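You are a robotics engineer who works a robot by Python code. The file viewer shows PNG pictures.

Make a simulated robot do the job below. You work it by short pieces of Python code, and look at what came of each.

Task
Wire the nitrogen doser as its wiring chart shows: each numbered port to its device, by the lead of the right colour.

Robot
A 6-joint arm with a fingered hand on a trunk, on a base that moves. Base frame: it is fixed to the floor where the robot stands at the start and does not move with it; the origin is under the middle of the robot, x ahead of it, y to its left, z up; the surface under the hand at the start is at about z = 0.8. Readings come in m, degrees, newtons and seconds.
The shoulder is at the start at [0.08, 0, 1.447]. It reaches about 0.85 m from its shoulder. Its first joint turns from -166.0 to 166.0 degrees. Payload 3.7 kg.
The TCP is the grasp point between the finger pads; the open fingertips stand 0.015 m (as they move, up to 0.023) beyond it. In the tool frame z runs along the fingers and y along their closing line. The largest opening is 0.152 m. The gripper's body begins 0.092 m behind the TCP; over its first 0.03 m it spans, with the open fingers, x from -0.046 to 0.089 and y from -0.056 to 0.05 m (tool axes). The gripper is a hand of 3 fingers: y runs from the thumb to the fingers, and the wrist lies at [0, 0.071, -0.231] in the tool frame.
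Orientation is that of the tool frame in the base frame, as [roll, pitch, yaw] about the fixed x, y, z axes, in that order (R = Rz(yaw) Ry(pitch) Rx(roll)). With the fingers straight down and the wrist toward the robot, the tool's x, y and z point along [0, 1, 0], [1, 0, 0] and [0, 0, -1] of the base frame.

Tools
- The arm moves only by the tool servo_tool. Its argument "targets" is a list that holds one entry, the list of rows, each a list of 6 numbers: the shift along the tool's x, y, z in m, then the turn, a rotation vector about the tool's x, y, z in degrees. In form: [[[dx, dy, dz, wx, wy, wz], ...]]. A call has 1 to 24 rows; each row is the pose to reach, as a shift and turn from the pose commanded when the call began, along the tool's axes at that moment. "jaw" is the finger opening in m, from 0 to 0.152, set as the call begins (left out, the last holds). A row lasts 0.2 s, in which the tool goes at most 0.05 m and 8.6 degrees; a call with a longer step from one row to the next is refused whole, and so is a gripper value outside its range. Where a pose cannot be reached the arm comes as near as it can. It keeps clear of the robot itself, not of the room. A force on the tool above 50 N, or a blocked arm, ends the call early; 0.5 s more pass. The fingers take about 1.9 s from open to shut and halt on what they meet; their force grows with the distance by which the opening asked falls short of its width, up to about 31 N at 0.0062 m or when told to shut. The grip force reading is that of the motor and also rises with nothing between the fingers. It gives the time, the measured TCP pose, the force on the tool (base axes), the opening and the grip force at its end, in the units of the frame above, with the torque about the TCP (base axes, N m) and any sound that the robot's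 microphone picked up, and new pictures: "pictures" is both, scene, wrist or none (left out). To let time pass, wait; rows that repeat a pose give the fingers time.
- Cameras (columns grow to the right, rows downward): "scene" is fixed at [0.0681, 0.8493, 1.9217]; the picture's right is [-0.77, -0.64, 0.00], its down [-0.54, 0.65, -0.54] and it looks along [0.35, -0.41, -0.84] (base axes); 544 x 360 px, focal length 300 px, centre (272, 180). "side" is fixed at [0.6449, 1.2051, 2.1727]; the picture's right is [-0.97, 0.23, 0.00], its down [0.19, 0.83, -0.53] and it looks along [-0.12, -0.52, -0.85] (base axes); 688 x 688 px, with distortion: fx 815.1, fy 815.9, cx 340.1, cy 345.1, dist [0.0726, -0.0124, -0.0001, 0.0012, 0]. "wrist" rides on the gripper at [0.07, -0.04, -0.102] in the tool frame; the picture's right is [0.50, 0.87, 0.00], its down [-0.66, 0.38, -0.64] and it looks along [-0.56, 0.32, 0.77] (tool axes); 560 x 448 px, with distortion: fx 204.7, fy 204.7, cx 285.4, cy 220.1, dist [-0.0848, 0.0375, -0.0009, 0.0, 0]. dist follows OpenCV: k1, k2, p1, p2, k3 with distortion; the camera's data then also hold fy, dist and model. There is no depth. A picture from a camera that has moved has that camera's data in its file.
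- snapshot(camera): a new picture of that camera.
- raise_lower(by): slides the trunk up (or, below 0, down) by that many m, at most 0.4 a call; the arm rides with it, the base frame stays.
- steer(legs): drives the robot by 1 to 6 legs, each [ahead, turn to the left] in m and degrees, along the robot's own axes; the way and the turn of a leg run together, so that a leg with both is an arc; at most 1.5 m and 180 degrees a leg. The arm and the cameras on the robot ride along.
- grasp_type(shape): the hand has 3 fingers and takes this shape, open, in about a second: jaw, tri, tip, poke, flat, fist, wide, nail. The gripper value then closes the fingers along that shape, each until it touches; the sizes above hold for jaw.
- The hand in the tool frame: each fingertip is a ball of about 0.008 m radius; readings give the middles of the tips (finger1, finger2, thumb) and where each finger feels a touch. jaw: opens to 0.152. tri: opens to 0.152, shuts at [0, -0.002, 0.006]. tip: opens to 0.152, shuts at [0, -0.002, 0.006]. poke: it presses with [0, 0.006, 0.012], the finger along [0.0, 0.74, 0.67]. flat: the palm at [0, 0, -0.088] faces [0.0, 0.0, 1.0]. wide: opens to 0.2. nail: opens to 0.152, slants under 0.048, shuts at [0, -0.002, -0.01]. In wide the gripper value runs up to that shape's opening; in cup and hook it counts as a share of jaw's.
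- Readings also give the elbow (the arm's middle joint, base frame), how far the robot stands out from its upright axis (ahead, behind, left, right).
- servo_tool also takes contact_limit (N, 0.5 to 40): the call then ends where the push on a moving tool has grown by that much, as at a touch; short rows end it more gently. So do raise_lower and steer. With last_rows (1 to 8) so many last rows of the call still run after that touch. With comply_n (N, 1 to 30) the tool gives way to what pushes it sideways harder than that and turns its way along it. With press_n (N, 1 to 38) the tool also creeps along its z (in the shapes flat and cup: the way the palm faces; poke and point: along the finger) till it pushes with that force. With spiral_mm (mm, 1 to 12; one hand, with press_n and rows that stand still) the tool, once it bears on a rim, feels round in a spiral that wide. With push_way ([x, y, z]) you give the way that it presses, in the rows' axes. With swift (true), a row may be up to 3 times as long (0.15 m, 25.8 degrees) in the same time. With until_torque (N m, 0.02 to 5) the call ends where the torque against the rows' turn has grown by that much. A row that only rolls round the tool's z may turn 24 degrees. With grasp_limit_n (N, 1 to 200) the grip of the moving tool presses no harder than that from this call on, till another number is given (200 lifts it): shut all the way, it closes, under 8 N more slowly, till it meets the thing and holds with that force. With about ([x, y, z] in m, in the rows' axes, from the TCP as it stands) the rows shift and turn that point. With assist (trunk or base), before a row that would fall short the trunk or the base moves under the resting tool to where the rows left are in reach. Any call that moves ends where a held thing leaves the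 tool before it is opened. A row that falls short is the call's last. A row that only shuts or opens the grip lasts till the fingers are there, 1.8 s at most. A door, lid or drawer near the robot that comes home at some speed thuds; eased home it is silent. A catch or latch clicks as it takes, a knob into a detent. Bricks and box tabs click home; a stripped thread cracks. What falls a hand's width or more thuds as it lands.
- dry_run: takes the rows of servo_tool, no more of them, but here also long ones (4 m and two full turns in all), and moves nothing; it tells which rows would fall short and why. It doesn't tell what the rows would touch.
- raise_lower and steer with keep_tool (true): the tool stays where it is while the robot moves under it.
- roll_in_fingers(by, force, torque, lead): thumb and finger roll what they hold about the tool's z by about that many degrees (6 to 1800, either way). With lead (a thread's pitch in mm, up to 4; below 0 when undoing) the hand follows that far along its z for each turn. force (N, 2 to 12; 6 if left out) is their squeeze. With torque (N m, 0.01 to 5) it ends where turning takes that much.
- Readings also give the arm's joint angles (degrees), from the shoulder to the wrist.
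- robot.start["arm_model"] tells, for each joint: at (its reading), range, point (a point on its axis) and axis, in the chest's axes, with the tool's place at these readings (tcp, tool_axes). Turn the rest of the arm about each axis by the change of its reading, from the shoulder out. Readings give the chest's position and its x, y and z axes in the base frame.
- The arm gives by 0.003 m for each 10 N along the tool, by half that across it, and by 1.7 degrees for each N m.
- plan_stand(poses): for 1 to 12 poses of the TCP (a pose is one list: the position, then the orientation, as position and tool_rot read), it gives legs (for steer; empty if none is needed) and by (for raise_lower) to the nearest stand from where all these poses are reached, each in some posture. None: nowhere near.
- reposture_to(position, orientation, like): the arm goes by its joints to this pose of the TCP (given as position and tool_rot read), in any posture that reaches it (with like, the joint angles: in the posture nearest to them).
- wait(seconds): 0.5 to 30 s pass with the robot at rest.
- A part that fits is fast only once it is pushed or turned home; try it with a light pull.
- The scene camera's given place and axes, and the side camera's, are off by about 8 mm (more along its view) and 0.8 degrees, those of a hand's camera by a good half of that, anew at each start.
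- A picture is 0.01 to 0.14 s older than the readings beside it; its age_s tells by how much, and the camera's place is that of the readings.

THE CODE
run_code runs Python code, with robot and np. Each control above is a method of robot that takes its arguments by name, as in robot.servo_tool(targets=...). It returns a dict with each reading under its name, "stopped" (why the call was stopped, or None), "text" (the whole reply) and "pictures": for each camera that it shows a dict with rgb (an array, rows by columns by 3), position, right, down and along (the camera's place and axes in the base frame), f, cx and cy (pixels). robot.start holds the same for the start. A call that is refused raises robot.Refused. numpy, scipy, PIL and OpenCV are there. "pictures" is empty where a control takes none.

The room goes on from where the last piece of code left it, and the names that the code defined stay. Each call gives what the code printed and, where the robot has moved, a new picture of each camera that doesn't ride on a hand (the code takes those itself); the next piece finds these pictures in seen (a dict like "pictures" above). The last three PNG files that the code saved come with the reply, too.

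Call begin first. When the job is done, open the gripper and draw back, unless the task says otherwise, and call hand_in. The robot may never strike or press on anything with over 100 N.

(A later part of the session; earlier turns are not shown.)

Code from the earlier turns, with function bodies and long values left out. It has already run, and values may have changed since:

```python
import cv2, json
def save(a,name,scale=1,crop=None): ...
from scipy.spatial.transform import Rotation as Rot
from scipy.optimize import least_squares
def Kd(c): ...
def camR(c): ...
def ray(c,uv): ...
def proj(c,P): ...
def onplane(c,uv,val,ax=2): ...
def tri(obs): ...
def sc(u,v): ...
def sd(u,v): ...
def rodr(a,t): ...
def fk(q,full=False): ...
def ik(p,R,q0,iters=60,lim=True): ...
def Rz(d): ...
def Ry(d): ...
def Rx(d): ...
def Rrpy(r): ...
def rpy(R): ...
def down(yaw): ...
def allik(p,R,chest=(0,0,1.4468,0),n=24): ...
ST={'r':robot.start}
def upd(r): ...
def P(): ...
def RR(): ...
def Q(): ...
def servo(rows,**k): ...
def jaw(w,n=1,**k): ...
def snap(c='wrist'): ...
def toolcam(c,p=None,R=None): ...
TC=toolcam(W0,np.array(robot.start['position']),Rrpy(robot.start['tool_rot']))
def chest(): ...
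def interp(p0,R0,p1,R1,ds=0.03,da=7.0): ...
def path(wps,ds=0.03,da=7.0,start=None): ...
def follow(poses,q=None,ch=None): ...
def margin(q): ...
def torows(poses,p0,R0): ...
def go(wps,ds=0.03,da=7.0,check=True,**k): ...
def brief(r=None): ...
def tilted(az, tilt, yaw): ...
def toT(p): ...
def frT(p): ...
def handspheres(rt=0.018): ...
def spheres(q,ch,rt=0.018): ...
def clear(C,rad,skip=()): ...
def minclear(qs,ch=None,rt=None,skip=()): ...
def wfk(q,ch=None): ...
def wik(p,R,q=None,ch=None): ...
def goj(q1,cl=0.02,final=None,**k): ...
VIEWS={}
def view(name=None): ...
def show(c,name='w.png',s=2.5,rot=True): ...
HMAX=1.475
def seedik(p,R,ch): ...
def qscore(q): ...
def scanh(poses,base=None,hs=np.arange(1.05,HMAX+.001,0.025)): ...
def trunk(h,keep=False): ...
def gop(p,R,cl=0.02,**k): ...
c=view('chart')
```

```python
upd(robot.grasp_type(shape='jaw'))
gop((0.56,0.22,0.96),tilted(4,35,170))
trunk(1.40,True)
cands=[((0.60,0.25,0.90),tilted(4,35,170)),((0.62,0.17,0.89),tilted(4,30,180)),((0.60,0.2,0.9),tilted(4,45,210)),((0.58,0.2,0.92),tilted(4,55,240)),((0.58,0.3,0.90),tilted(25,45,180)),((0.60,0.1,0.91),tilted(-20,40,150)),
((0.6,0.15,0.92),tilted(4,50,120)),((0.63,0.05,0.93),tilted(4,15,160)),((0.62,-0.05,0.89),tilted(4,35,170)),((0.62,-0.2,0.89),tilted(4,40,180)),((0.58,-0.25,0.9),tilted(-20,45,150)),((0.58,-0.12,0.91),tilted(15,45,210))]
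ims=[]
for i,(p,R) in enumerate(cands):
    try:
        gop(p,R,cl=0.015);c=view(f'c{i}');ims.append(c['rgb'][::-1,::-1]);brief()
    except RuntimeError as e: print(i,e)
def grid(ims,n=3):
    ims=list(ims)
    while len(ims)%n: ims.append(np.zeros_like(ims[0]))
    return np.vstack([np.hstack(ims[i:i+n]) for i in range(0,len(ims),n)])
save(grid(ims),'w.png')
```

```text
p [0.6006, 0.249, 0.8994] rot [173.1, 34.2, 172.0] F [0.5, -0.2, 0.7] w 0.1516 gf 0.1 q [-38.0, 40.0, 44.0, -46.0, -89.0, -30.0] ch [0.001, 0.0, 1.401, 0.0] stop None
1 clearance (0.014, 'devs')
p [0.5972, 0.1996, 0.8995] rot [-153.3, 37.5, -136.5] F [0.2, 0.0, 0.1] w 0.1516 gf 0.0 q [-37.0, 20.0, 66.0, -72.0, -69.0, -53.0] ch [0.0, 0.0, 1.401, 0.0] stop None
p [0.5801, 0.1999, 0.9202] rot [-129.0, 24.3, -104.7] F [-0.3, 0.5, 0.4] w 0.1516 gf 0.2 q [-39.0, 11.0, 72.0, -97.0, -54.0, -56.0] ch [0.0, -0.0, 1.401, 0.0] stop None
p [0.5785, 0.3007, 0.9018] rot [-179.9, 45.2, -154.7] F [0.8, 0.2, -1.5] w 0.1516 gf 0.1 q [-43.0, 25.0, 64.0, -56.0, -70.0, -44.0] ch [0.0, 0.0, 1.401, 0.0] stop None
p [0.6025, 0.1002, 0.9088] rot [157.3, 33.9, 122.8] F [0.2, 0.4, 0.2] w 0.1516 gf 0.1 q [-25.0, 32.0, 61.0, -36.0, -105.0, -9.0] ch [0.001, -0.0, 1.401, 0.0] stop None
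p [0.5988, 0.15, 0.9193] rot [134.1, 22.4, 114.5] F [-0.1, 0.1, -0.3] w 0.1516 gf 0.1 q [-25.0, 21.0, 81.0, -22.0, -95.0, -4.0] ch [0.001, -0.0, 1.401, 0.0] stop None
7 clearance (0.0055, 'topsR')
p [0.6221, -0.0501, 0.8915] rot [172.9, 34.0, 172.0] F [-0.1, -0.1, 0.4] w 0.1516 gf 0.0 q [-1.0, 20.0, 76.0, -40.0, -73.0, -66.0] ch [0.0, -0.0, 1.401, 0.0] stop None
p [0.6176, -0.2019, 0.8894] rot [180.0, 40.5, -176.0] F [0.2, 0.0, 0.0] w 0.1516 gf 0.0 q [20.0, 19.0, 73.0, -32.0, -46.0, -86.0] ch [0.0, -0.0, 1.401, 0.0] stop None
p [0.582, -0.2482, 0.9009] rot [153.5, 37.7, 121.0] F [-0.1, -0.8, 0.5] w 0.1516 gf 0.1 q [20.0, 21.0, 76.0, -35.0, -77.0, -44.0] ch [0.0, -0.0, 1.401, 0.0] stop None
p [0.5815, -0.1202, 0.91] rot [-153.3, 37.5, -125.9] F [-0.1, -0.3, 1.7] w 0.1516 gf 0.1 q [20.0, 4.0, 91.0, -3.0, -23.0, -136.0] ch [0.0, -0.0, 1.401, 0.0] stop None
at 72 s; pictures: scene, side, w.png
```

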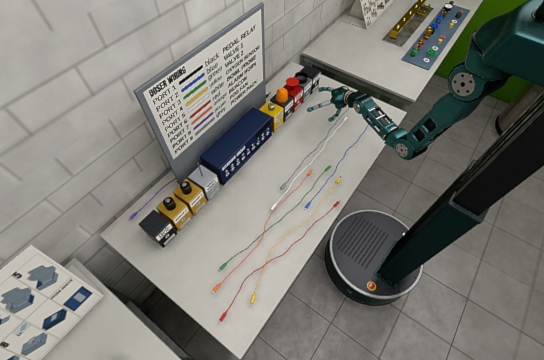

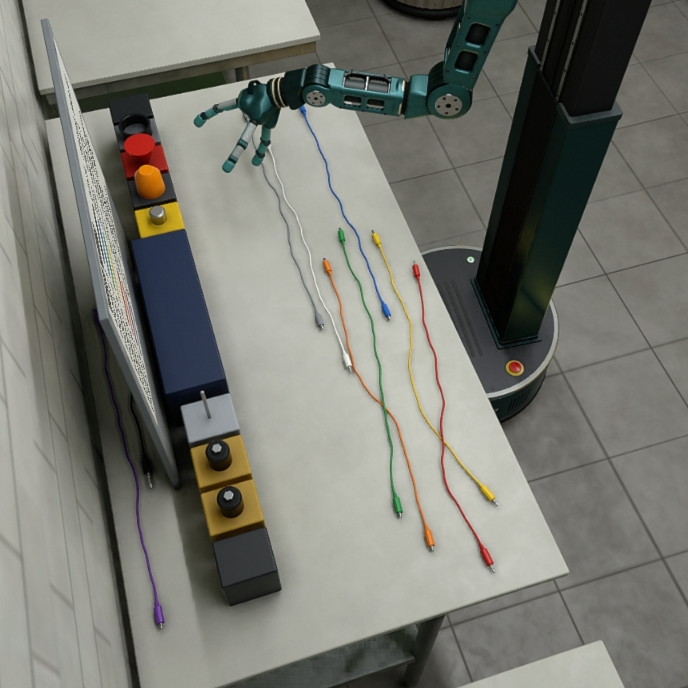

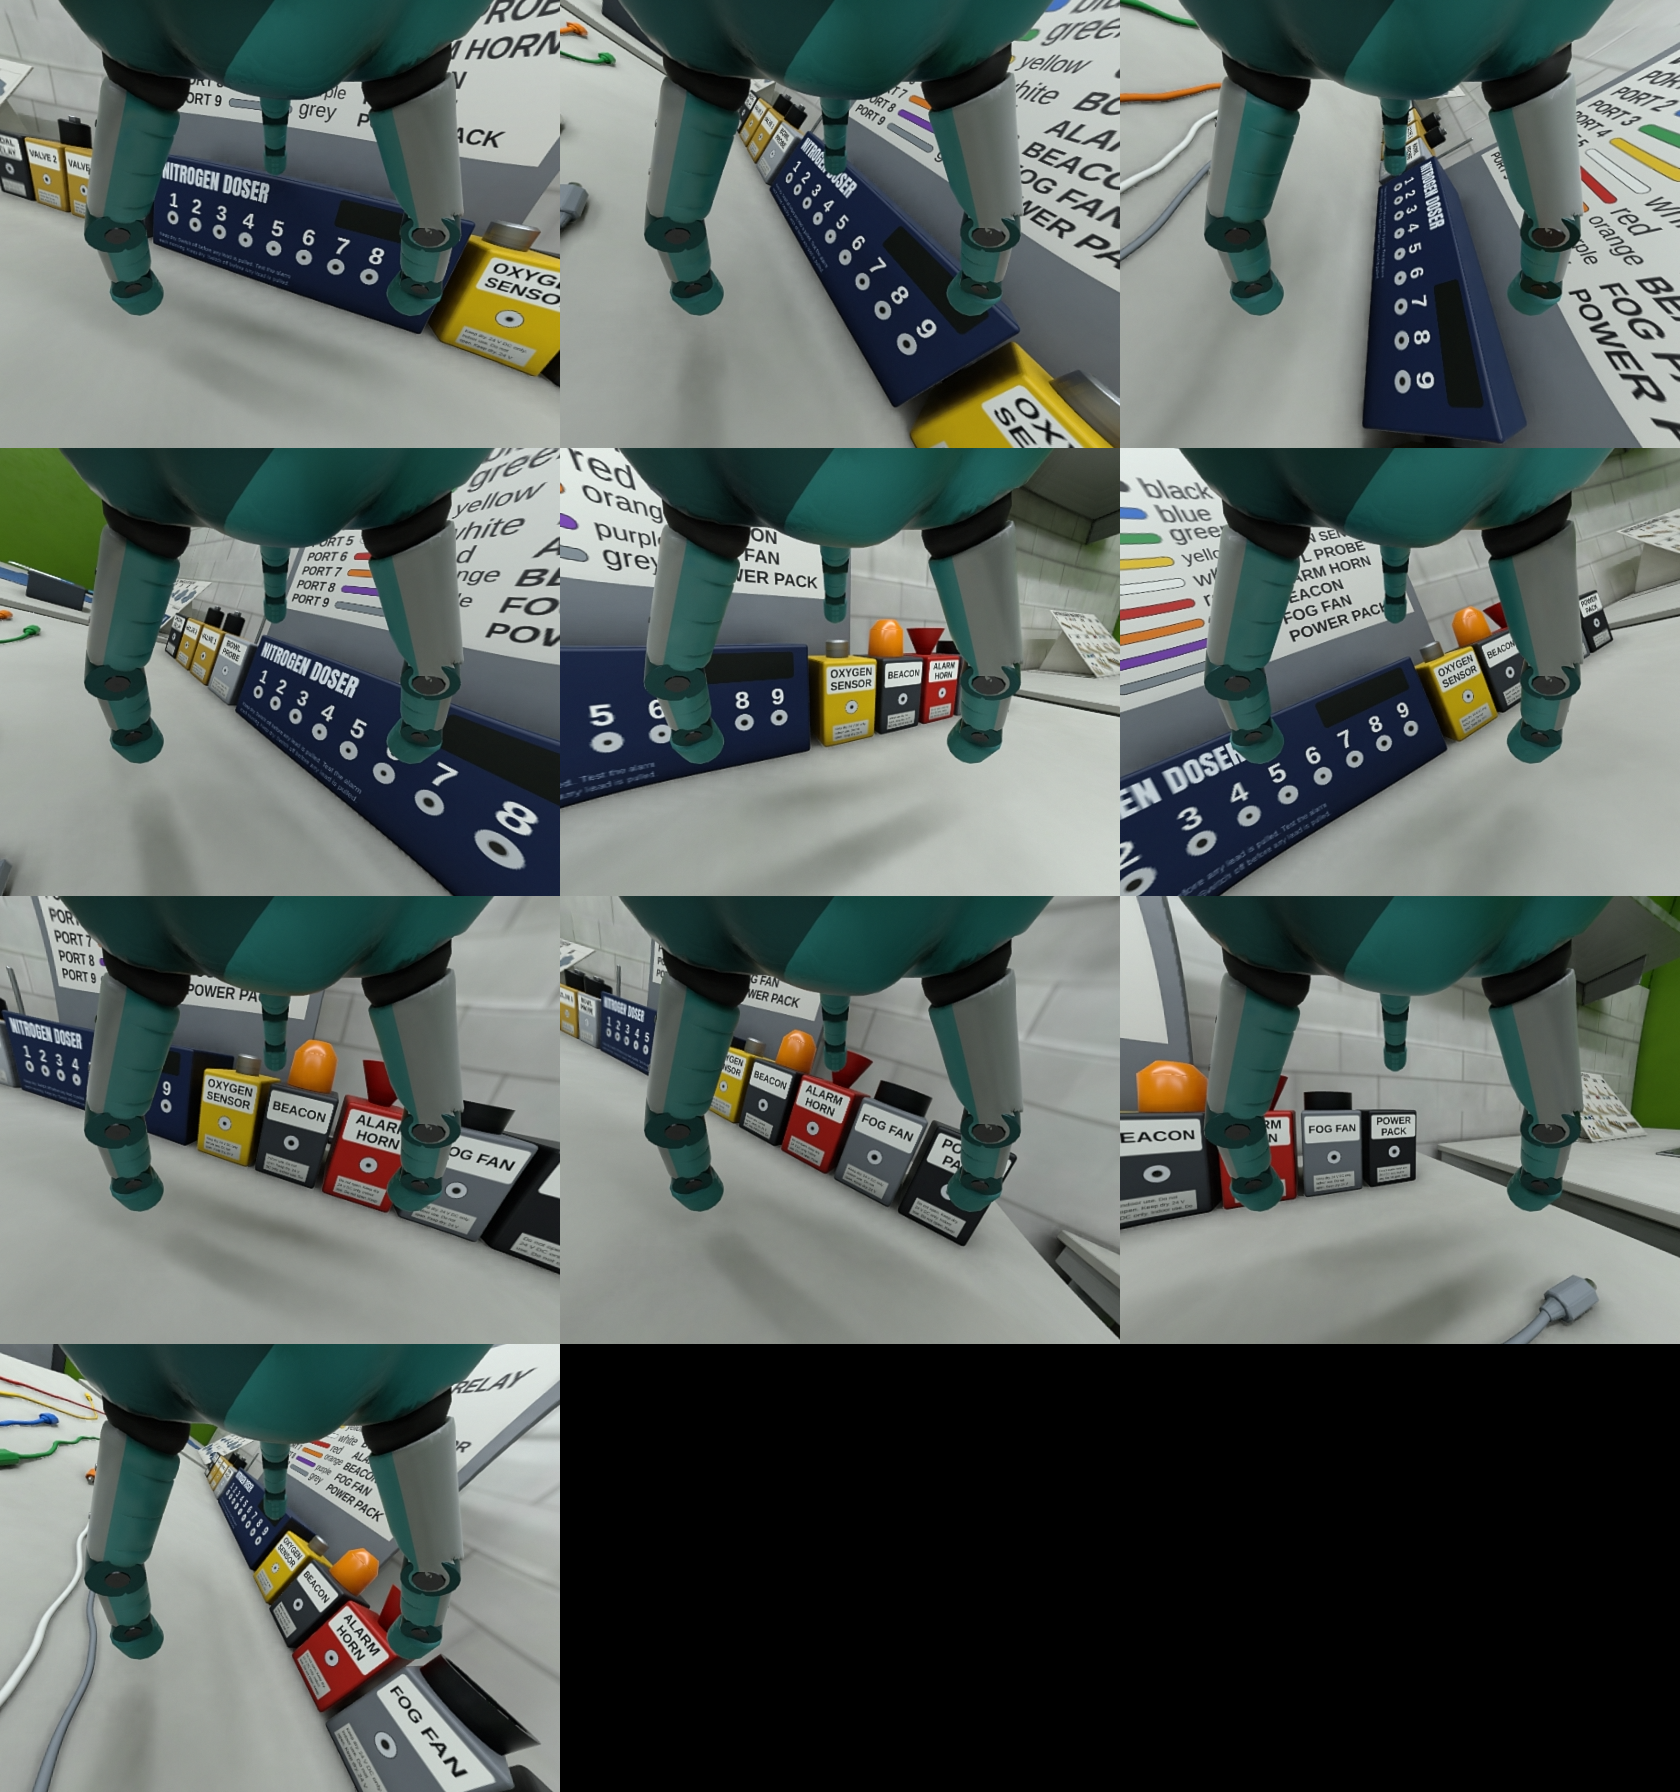

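```python
DEL=np.zeros(6)
def cal(c,d=None):
    d=DEL if d is None else d
    R=camR(c);R2=R@Rot.from_rotvec(d[3:]).as_matrix();o=dict(c)
    o['position']=c['position']+R@d[:3];o['right'],o['down'],o['along']=R2.T
    return o
def rect(c,org,ex,ey,w,h,res):
    xs=(np.arange(w)-(w-1)/2)*res;ys=(np.arange(h)-(h-1)/2)*res
    G=org+xs[None,:,None]*ex+ys[:,None,None]*ey
    G=G.reshape(-1,3);uv=proj(c,G)
    bad=((G-c['position'])@c['along']<0.5*np.linalg.norm(G-c['position'],axis=1))
    uv[bad]=-10;uv=uv.reshape(h,w,2).astype(np.float32)
    return cv2.remap(c['rgb'],uv[...,0],uv[...,1],cv2.INTER_CUBIC)
def rotuv(u,v,s=2.5): return np.array([559-((u+.5)/s-.5),447-((v+.5)/s-.5)])
def planeT(c,uv,x):
    v=toT(ray(c,uv));o=toT(c['position']);return frT(o+v*(x-o[0])/v[0])
SOCK={}
for i,u in enumerate([355,416,478,541,606,671,736,801,865]): SOCK[str(i+1)]=planeT(VIEWS['a1'],rotuv(u,651),0.715)
for n,(u,v) in {'oxy':(470,728),'beacon':(612,729),'horn':(755,729),'fan':(898,726),'power':(1035,723)}.items(): SOCK[n]=planeT(VIEWS['a0'],rotuv(u,v),0.715)
def ringtpl(res,ro=0.009,ri=0.0035,R=0.0115):
    n=int(R/res);y,x=np.mgrid[-n:n+1,-n:n+1]*res;r=np.hypot(x,y)
    t=((r<ro)&(r>ri)).astype(np.float32);return cv2.GaussianBlur(t,(0,0),0.0007/res)
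def findring(c,p,search=0.012,res=0.0003):
    ex=frT([0,-1,0]);ey=np.array([0,0,-1.]);t=ringtpl(res);n=t.shape[0]+2*int(search/res)
    im=rect(c,p,ex,ey,n,n,res);g=im.min(2).astype(np.float32)
    m=cv2.matchTemplate(g,t,cv2.TM_CCOEFF_NORMED);j,i=np.unravel_index(m.argmax(),m.shape)
    if not(0<i<m.shape[1]-1 and 0<j<m.shape[0]-1): return None,0,im
    di=0.5*(m[j,i-1]-m[j,i+1])/(m[j,i-1]-2*m[j,i]+m[j,i+1]);dj=0.5*(m[j-1,i]-m[j+1,i])/(m[j-1,i]-2*m[j,i]+m[j+1,i])
    c0=(m.shape[0]-1)/2
    return p+ex*(i+di-c0)*res+ey*(j+dj-c0)*res,m.max(),im
def collect(names,search,thr=0.8):
    obs=[]
    for vn in names:
        c=cal(VIEWS[vn])
        for s,p in SOCK.items():
            d=p-c['position']
            if np.linalg.norm(d)>0.36 or d@c['along']<0.08: continue
            uv=proj(c,p)
            if not(12<uv[0]<548 and 12<uv[1]<436): continue
            q,sc_,im=findring(c,p,search)
            if sc_>thr: obs.append((vn,s,proj(c,q),sc_))
    return obs
def bundle(obs,fixdel=False):
    global DEL
    names=sorted({o[1] for o in obs});x0=np.r_[DEL,np.concatenate([SOCK[n] for n in names])]
    def f(x,prior=True):
        cs={v:cal(VIEWS[v],DEL if fixdel else x[:6]) for v in {o[0] for o in obs}}
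        r=np.concatenate([proj(cs[v],x[6+3*names.index(s):9+3*names.index(s)])-uv for v,s,uv,_ in obs])
        return np.r_[r,x[:3]/0.01*.3,x[3:6]/0.02*.3,(x[6:]-x0[6:])*3] if prior else r
    sol=least_squares(f,x0,loss='soft_l1',f_scale=0.5,x_scale=1e-3)
    if not fixdel: DEL=sol.x[:6]
    for i,n in enumerate(names): SOCK[n]=sol.x[6+3*i:9+3*i]
    r=f(sol.x,False).reshape(-1,2);print(len(obs),'rms',np.sqrt((r**2).mean()),'del',DEL[:3],np.degrees(DEL[3:]))
    return r,sol
names=[v for v in VIEWS if v!='chart']
for srch in (0.014,0.008,0.004):
    obs=collect(names,srch);r,sol=bundle(obs)
for s in SOCK: print(s,SOCK[s],toT(SOCK[s]),sum(o[1]==s for o in obs))
for v in names:
    k=[i for i,o in enumerate(obs) if o[0]==v];print(v,len(k),r[k].mean(0),r[k].std(0))
print(np.sqrt(np.diag(np.linalg.inv(sol.jac.T@sol.jac)))[:9]*0.3)
c=cal(VIEWS['c0']);save(rect(c,SOCK['6'],frT([0,-1,0]),np.array([0,0,-1.]),1200,600,0.0002),'w.png')
```

```text
78 rms 0.40948962786839177 del [-0.0002 -0.0026 -0.005 ] [-0.0458  0.1697  0.1834]
77 rms 0.4100685685271528 del [-0.0003 -0.0026 -0.005 ] [-0.0435  0.1845  0.1866]
77 rms 0.4101322104115849 del [-0.0003 -0.0026 -0.005 ] [-0.0434  0.1843  0.1864]
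1 [0.6809 0.4186 0.8489] [0.7103 0.3664 0.8489] 3
2 [0.6824 0.3816 0.8492] [0.7091 0.3293 0.8492] 5
3 [0.6849 0.3454 0.849 ] [0.7089 0.2931 0.849 ] 6
4 [0.6872 0.3092 0.849 ] [0.7084 0.2568 0.849 ] 6
5 [0.6886 0.2728 0.8496] [0.7071 0.2204 0.8496] 7
6 [0.6908 0.237  0.8497] [0.7067 0.1845 0.8497] 7
7 [0.6942 0.2012 0.8492] [0.7073 0.1486 0.8492] 6
8 [0.6967 0.1654 0.8492] [0.7071 0.1127 0.8492] 7
9 [0.6991 0.1297 0.849 ] [0.7068 0.0769 0.849 ] 6
oxy [0.7063 0.0384 0.8485] [ 0.7072 -0.0146  0.8485] 7
beacon [ 0.7133 -0.0464  0.848 ] [ 0.7078 -0.0998  0.848 ] 7
horn [ 0.7188 -0.1313  0.8477] [ 0.7069 -0.1848  0.8477] 4
fan [ 0.7244 -0.2163  0.8479] [ 0.7061 -0.27    0.8479] 5
power [ 0.7392 -0.306   0.8465] [ 0.7142 -0.3606  0.8465] 1
a0 4 [-0.0248 -0.3104] [0.0729 0.1005]
a1 10 [ 0.0199 -0.0403] [0.0759 0.0748]
c0 9 [ 0.3997 -0.3084] [0.1114 0.0884]
c2 8 [-0.6327 -0.3209] [0.18   0.2906]
c3 8 [0.2844 0.5604] [0.1095 0.3766]
c4 8 [-0.1711  0.0203] [0.0488 0.0802]
c5 6 [-0.1392 -0.1787] [0.3245 0.1625]
c6 9 [0.2428 0.3434] [0.2992 0.0726]
c8 5 [-0.4092  0.5094] [0.2578 0.0883]
c9 3 [-0.4605 -0.285 ] [0.2175 0.0906]
c10 3 [ 0.4712 -0.8703] [0.4831 0.666 ]
c11 4 [0.0203 0.4111] [0.1364 0.3035]
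[0.0004 0.0005 0.0003 0.0015 0.0013 0.0008 0.0026 0.0025 0.0012]
at 72 s; pictures: w.png
```

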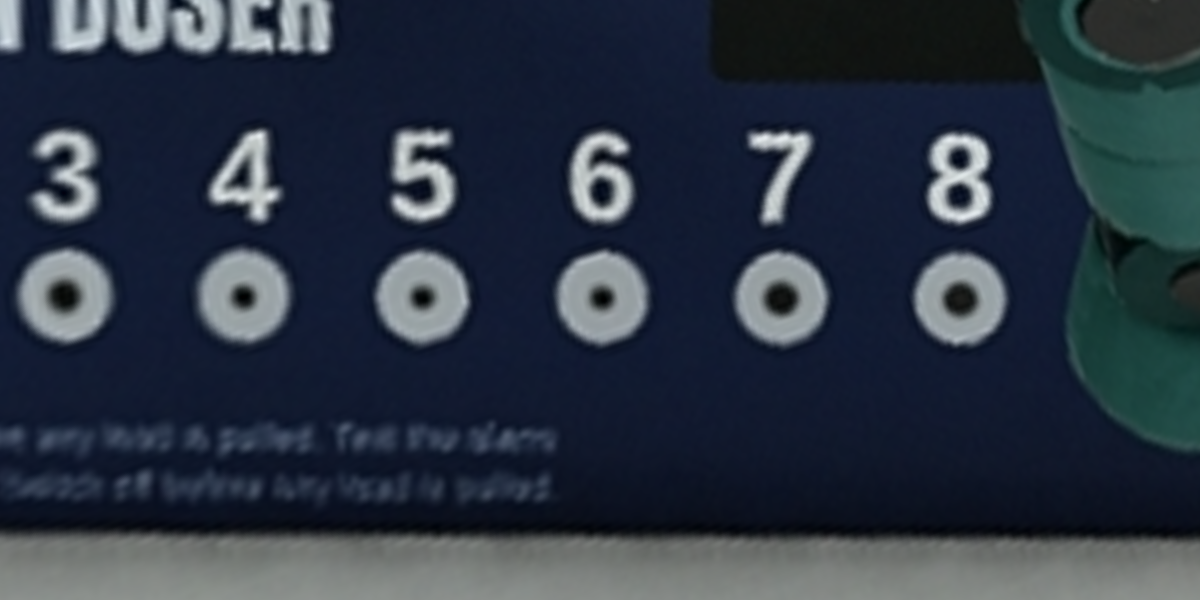

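```python
for v in ['a0','a1','c0','c3','c11']:
    t=toolcam(VIEWS[v],VIEWS[v]['tcp'],VIEWS[v]['R']);print(t['position'],t['along'],t['right'])
def lookpose(target,az,dist,tilt=-25,yaw=150):
    R=tilted(az,tilt,yaw);cp=R@TC['position'];al=R@TC['along']
    return np.array(target)-al*dist-cp,R
ims=[]
gop((0.52,0.0,0.97),tilted(4,30,190))
for nm,tg in {'gw':(0.46,0.33,0.8),'mid':(0.38,0.15,0.8),'right':(0.46,-0.27,0.8)}.items():
    best=[]
    for az in range(0,360,30):
      for tilt in (0,-15):
        p,R=lookpose(tg,az,0.21,tilt)
        for s in seedik(p,R,chest()):
            if minclear(s)[0]>0.025: best.append((qscore(s)-0.1*np.abs(s-Q()).max(),az,tilt,p,R))
    best.sort(key=lambda x:-x[0]);print(nm,[b[:3] for b in best[:4]])
    gop(*best[0][3:]);c=view(nm);brief();show(c,nm+'.png',2.5,False)
```

```text
[ 0.0681 -0.0407 -0.102 ] [-0.5567  0.3212  0.7661] [ 0.499   0.8666 -0.0007]
[ 0.0687 -0.0399 -0.1024] [-0.5557  0.3237  0.7657] [ 0.5017  0.865  -0.0015]
[ 0.0692 -0.041  -0.1024] [-0.5578  0.3238  0.7641] [ 0.5006  0.8656 -0.0013]
[ 0.0715 -0.0421 -0.1021] [-0.5572  0.3236  0.7647] [ 0.5014  0.8652 -0.0006]
[ 0.0716 -0.0409 -0.1017] [-0.5573  0.3207  0.7659] [ 0.4979  0.8673 -0.0008]
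gw [(np.float64(33.60500598021141), 120, -15), (np.float64(32.95947738277656), 120, 0), (np.float64(28.01343091338118), 90, 0), (np.float64(24.94162695422373), 210, -15)]
p [0.4814, 0.2975, 0.8717] rot [-172.2, -12.7, -91.4] F [-0.2, -0.2, 0.0] w 0.1516 gf 0.1 q [-49.0, 30.0, 60.0, -46.0, -69.0, -126.0] ch [0.0, -0.0, 1.401, 0.0] stop None
mid [(np.float64(28.01992617691926), 90, 0), (np.float64(21.742820832343835), 120, -15), (np.float64(17.97684028577178), 90, -15), (np.float64(12.531034596477443), 210, -15)]
p [0.3825, 0.0953, 0.8574] rot [179.8, 0.0, -119.8] F [-0.1, -0.2, -0.2] w 0.1516 gf 0.1 q [-28.0, -4.0, 108.0, -33.0, -82.0, -124.0] ch [0.0, -0.0, 1.401, 0.0] stop None
right [(np.float64(33.393321671802354), 30, 0), (np.float64(27.661578660871697), 30, -15), (np.float64(20.361913712847578), 150, -15), (np.float64(19.90141819598511), 60, -15)]
p [0.4116, -0.3008, 0.8592] rot [-179.9, 0.2, -179.7] F [0.7, -0.5, -0.7] w 0.1516 gf 0.3 q [35.0, 18.0, 81.0, -33.0, -75.0, -123.0] ch [0.0, -0.0, 1.401, 0.0] stop None
at 88 s; pictures: scene, side, gw.png, mid.png, right.png
```

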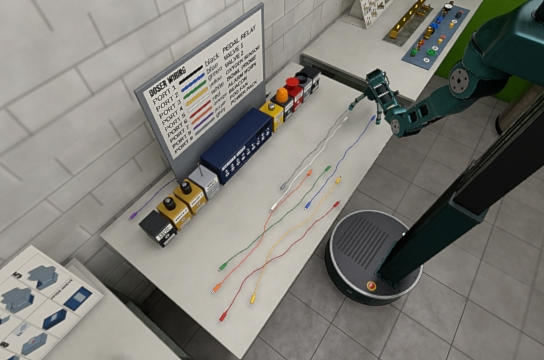

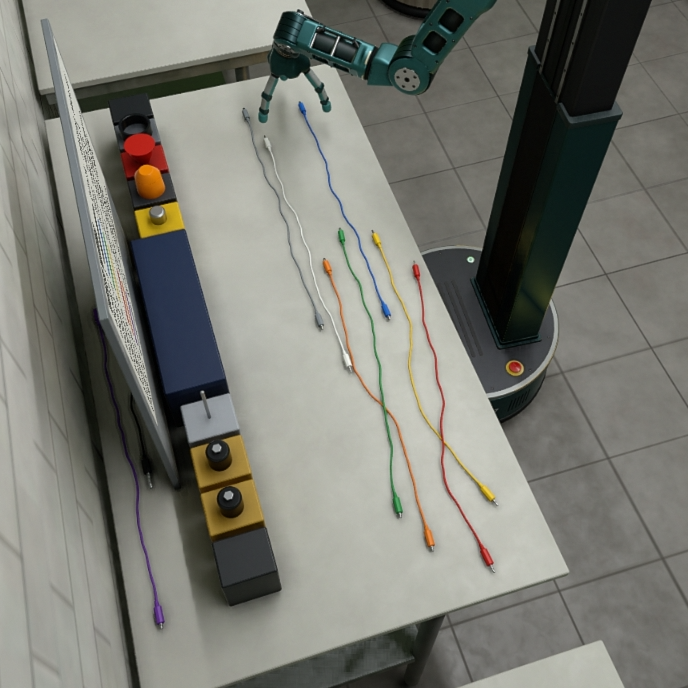

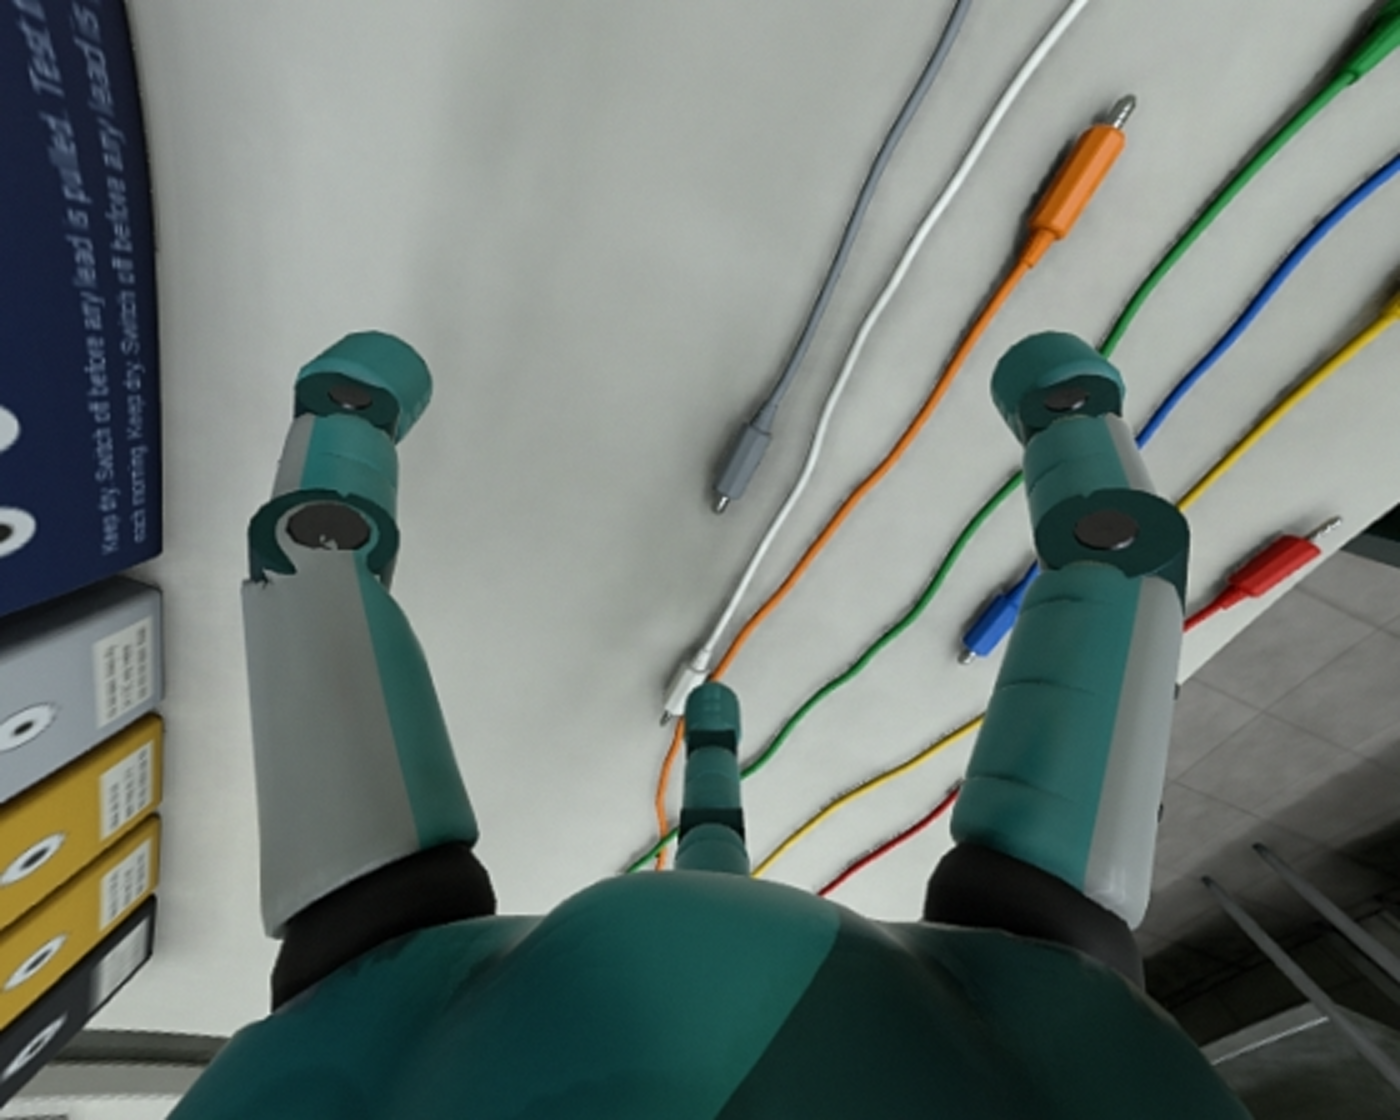

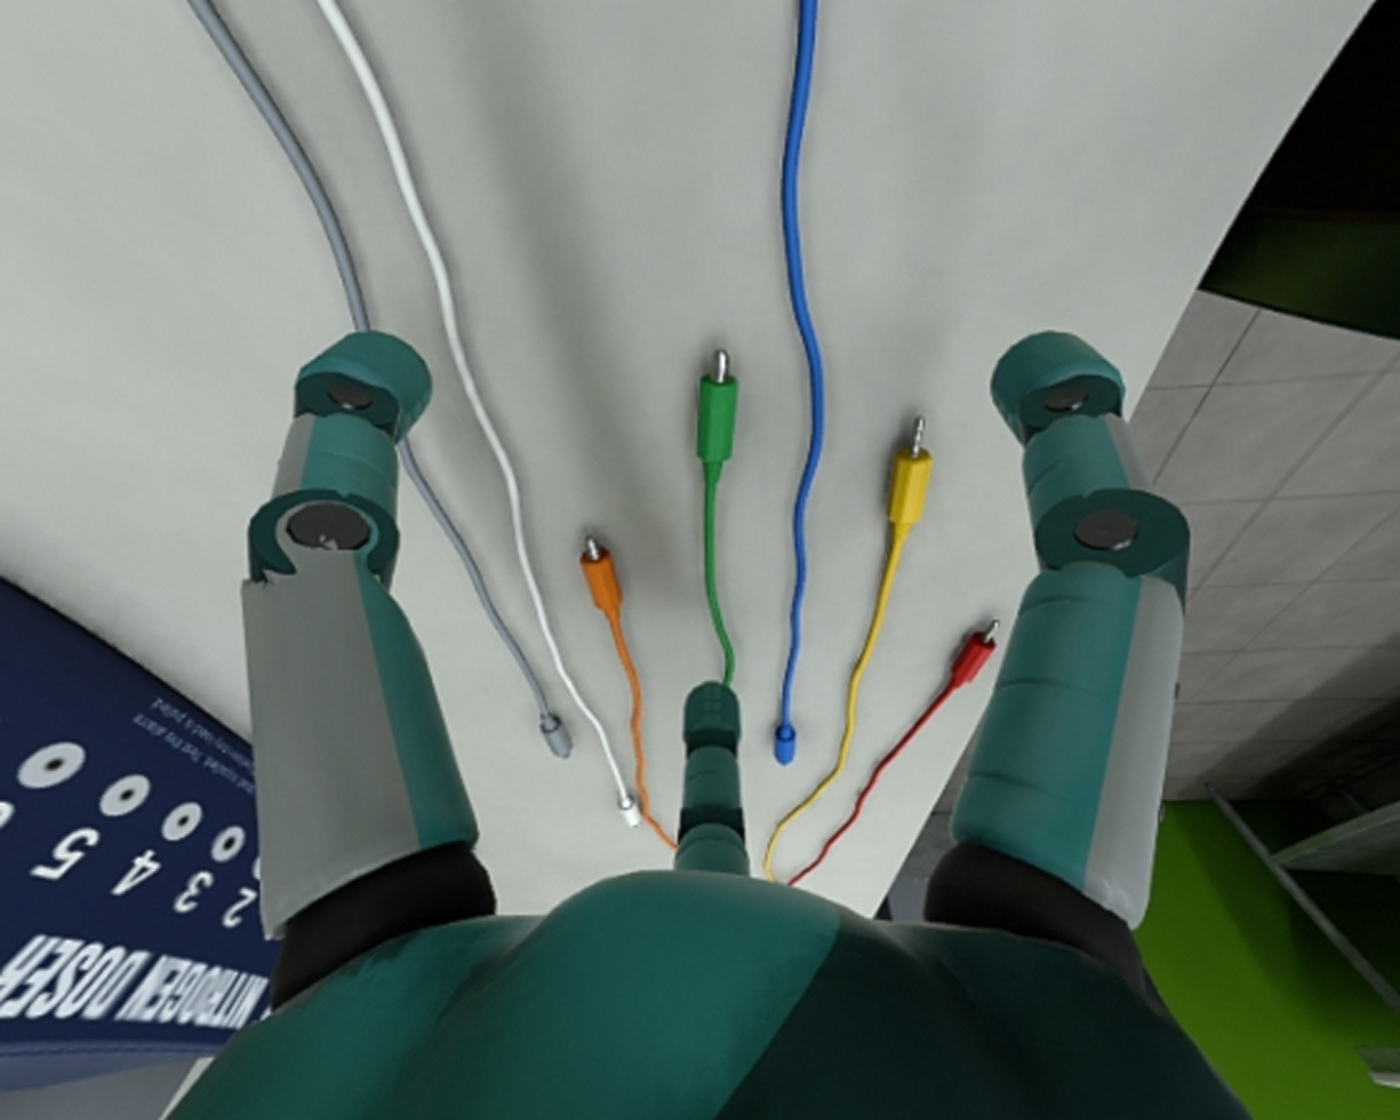

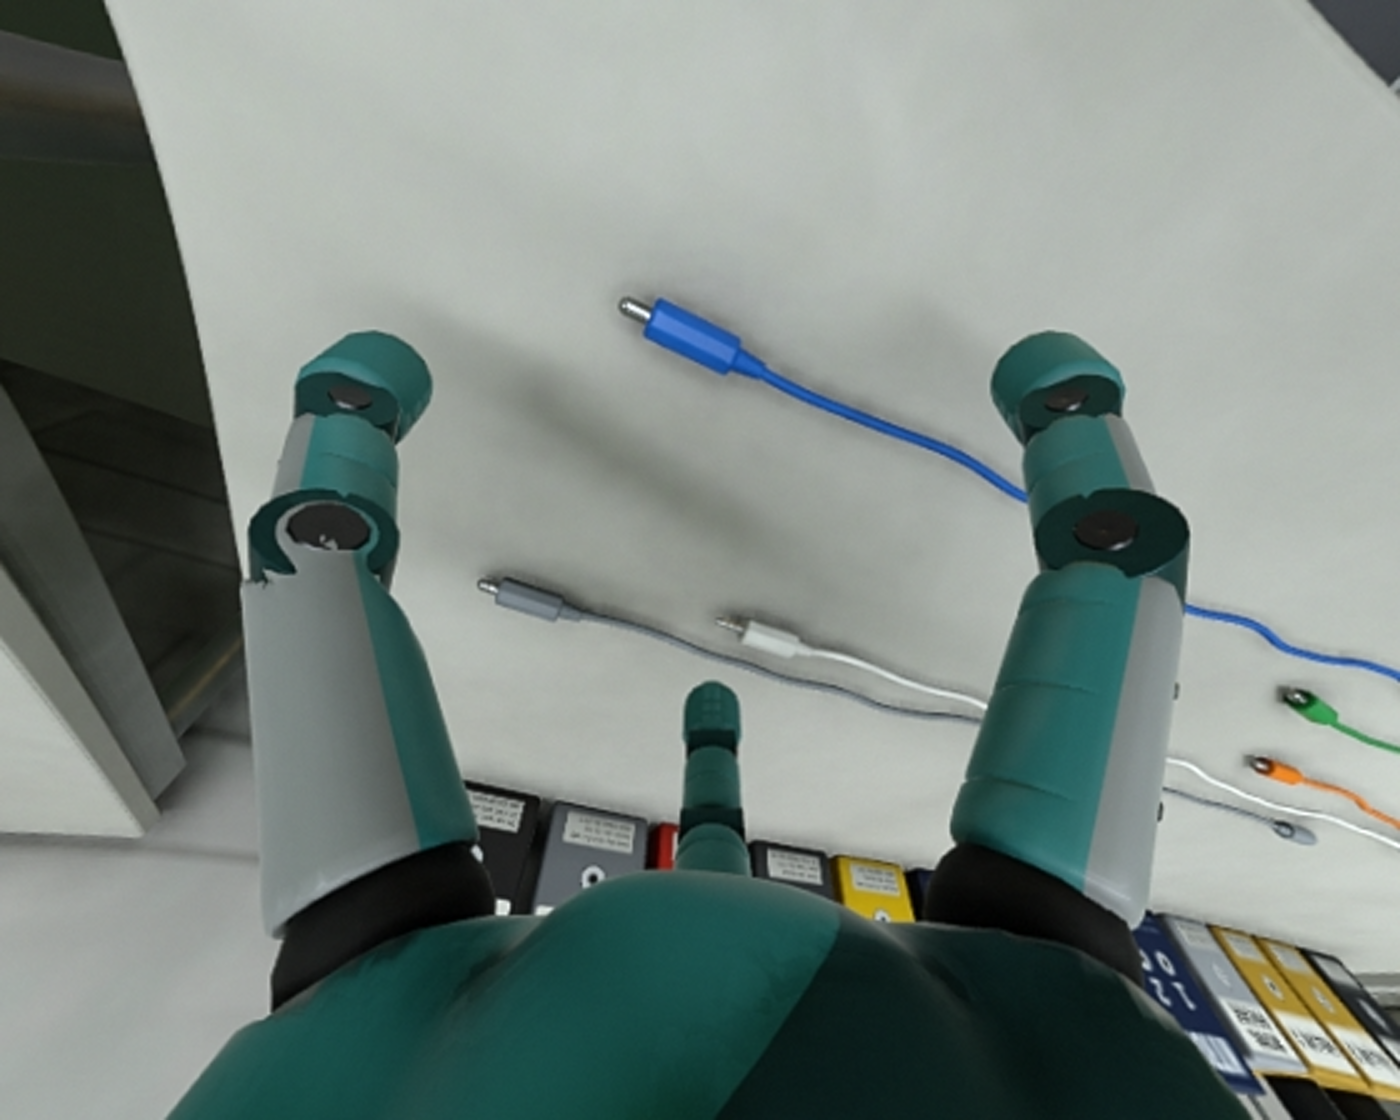

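```python
def settle(n=2,**k): return servo([[0]*6]*n,**k)
def view(name=None,n=1):
    r=settle(n,pictures='wrist');c=r['pictures']['wrist'];c['tcp']=P();c['R']=RR();c['tips']=np.array(r['fingertips'])
    if name:VIEWS[name]=c
    return c
upd(robot.grasp_type(shape='tip'));jaw(0.02,3)
gop((0.56,-0.1,0.87),down(200));settle()
for i in range(3):
    c=view();t=toolcam(c);print(P(),ST['r']['tool_rot'],t['position'],t['along'])
go([((0.56,-0.1,0.83),down(200))]);settle();brief()
r=go([((0.56,-0.1,0.805),down(200))],ds=0.0015,contact_limit=2);print(r['text'])
r=upd(robot.wait(seconds=0.5));print(r['text'])
go([((0.56,-0.1,0.86),down(200))]);
```

```text
[ 0.5607 -0.1001  0.8694] [179.8, -0.1, -160.3] [ 0.0699 -0.0401 -0.1032] [-0.5572  0.3197  0.7664]
[ 0.5607 -0.1001  0.8693] [179.8, -0.1, -160.3] [ 0.0699 -0.0401 -0.1033] [-0.5571  0.3198  0.7664]
[ 0.5607 -0.1001  0.8694] [179.8, -0.1, -160.3] [ 0.0699 -0.0401 -0.1032] [-0.5571  0.3198  0.7664]
p [0.5602, -0.0996, 0.8313] rot [-179.7, -0.1, -159.7] F [-1.0, 0.7, -0.3] w 0.0191 gf 0.0 q [4.0, 29.0, 56.0, -39.0, -70.0, -106.0] ch [0.001, -0.0, 1.401, 0.0] stop None
STOPPED stopped in row 12: the force on the tool changed by as much as was asked; the commanded pose now lies on the row's line, as far along as the tool got
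t: 100.8
position: [0.5582, -0.0988, 0.8162]
tool_rot: [179.8, -0.2, -160.3]
contact_force: [0.3, -0.8, 0.6]
moment: [-0.04, 0.01, 0.01]
gripper_width: 0.0191
gripper_force: 0.1
shape: tip
fingertips: [[0.0147, 0.0086, 0.006], [-0.0155, 0.0091, 0.0063], [-0.0003, -0.0179, 0.0065]]
joint angles: [4.2, 30.7, 0.0, 49.7, -39.4, -67.5, -102.6]
elbow: [0.2793, -0.014, 1.1262]
joints allow a turn about the tool's z of: [30.0, -50.0]
trunk travel left (down, up): [-0.761, 0.079]
robot x, y, heading: [-0.0025, -0.0062, 0.1]
stands out: [0.612, 0.268, 0.304, 0.304]
chest position: [0.0005, -0.0002, 1.4006]
chest axes: [[1.0, 0.0, -0.0001], [0.0, 1.0, 0.0], [0.0001, 0.0, 1.0]]
stopped in row 12: the force on the tool changed by as much as was asked; the commanded pose now lies on the row's line, as far along as the tool got
t: 101.3
position: [0.5581, -0.0988, 0.8162]
tool_rot: [179.8, -0.2, -160.3]
contact_force: [-0.4, -0.1, 0.9]
mean force: [-0.22, 0.28, 0.09]
moment: [0.01, 0.01, 0.0]
gripper_width: 0.0191
gripper_force: 0.1
shape: tip
fingertips: [[0.0147, 0.0086, 0.006], [-0.0155, 0.0091, 0.0063], [-0.0003, -0.0179, 0.0065]]
joint angles: [4.2, 30.7, 0.0, 49.7, -39.4, -67.6, -102.6]
elbow: [0.2793, -0.014, 1.1262]
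trunk travel left (down, up): [-0.761, 0.079]
robot x, y, heading: [-0.0025, -0.0062, 0.1]
stands out: [0.612, 0.268, 0.304, 0.304]
chest position: [0.0004, -0.0002, 1.4007]
chest axes: [[1.0, 0.0, 0.0], [0.0, 1.0, 0.0], [0.0, 0.0, 1.0]]
at 102 s; pictures: scene, side
```

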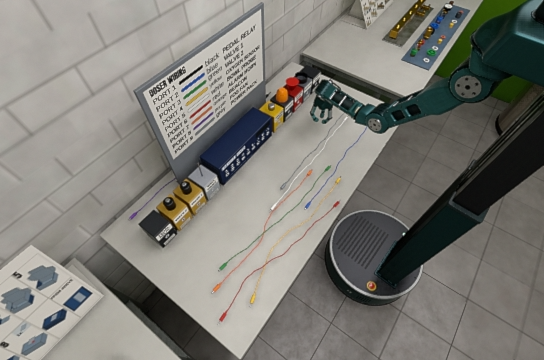

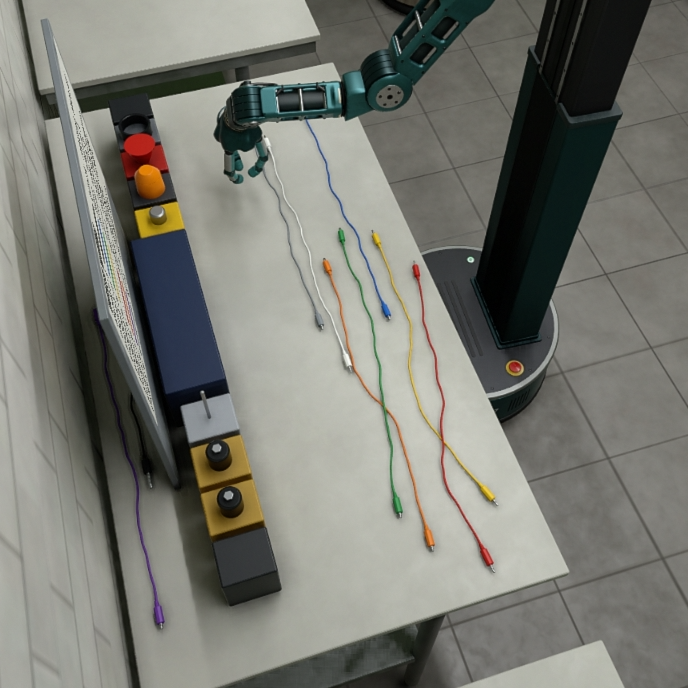

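```python
ZT=0.801
def top(c,ctr,size=0.08,res=0.0002,z=None,gridmm=10,az=0):
    z=ZT+0.0065 if z is None else z;n=int(size/res);ctr=np.array([ctr[0],ctr[1],z])
    im=rect(c,ctr,Rz(az)@np.array([0,-1.,0]),Rz(az)@np.array([-1.,0,0]),n,n,res).copy()
    if gridmm:
        for k in range(-50,51):
            x=int(round((n-1)/2+k*gridmm*1e-3/res))
            for j in range(-50,51):
                y=int(round((n-1)/2+j*gridmm*1e-3/res))
                if 0<=x<n and 0<=y<n: cv2.circle(im,(x,y),2 if (j or k) else 4,(255,0,255),-1)
    return im
def px(u,v,s=2.5): return np.array([(u+.5)/s-.5,(v+.5)/s-.5])
ims=[]
for vn,uv in [('right',(692,337)),('mid',(716,418)),('mid',(910,487)),('gw',(1077,182)),('gw',(742,462)),('gw',(1273,567))]:
    c=cal(VIEWS[vn]);p=onplane(c,px(*uv),ZT+0.0065);print(vn,p);ims.append(top(c,p,0.08,0.00015))
save(grid(ims),'w.png')
print(tri([(cal(VIEWS['mid']),px(590,538)),(cal(VIEWS['gw']),px(1132,97))]),tri([(cal(VIEWS['mid']),px(997,621)),(cal(VIEWS['gw']),px(1340,519))]))
L=[]
for i in range(8):
    servo([[0,0,-0.01,0,0,0],[0]*6,[0]*6]);c=view();Rc=camR(c)
    L.append(np.r_[P()*1000,c['position']*1000,ST['r']['tool_rot'][0]%360,ST['r']['tool_rot'][1:],rpy(Rc)])
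L=np.array(L);print((L-L.mean(0)).round(2));print(L.std(0).round(2))
```

```text
right [ 0.3811 -0.3245  0.8075]
mid [0.3811 0.0833 0.8075]
mid [0.3106 0.1097 0.8075]
gw [0.4291 0.1589 0.8075]
gw [0.4743 0.2889 0.8075]
gw [0.2509 0.2141 0.8075]
(array([0.4301, 0.1356, 0.8048]), [0.39, 0.57]) (array([0.2469, 0.1868, 0.8047]), [1.0, 1.44])
[[-1.45 -1.48  0.21 -1.23 -0.06 -0.6  -0.08  0.    0.06  0.01  0.06 -0.  ]
 [ 0.45  0.52  0.21 -0.02  1.14  0.2   0.02  0.1   0.06  0.   -0.04  0.03]
 [ 0.35  1.02 -0.79 -0.52 -0.16  0.4   0.02 -0.1  -0.04 -0.05 -0.   -0.04]
 [-1.45 -0.08 -0.59 -0.23 -0.36  0.5   0.02  0.   -0.14  0.02 -0.08  0.06]
 [ 0.35  0.12  1.51  0.57 -0.66  0.3  -0.08  0.   -0.04  0.02 -0.04 -0.05]
 [ 0.85  0.82 -0.89 -0.23 -0.06 -0.6  -0.08  0.   -0.04 -0.03  0.03 -0.  ]
 [ 0.95 -0.68  0.61 -0.23 -0.06 -0.1   0.02  0.    0.16 -0.01 -0.01  0.03]
 [-0.05 -0.28 -0.29  1.88  0.24 -0.1   0.12  0.   -0.04  0.04  0.08 -0.02]]
[0.89 0.77 0.76 0.85 0.49 0.4  0.07 0.05 0.09 0.03 0.05 0.04]
at 111 s; pictures: scene, side, w.png
```

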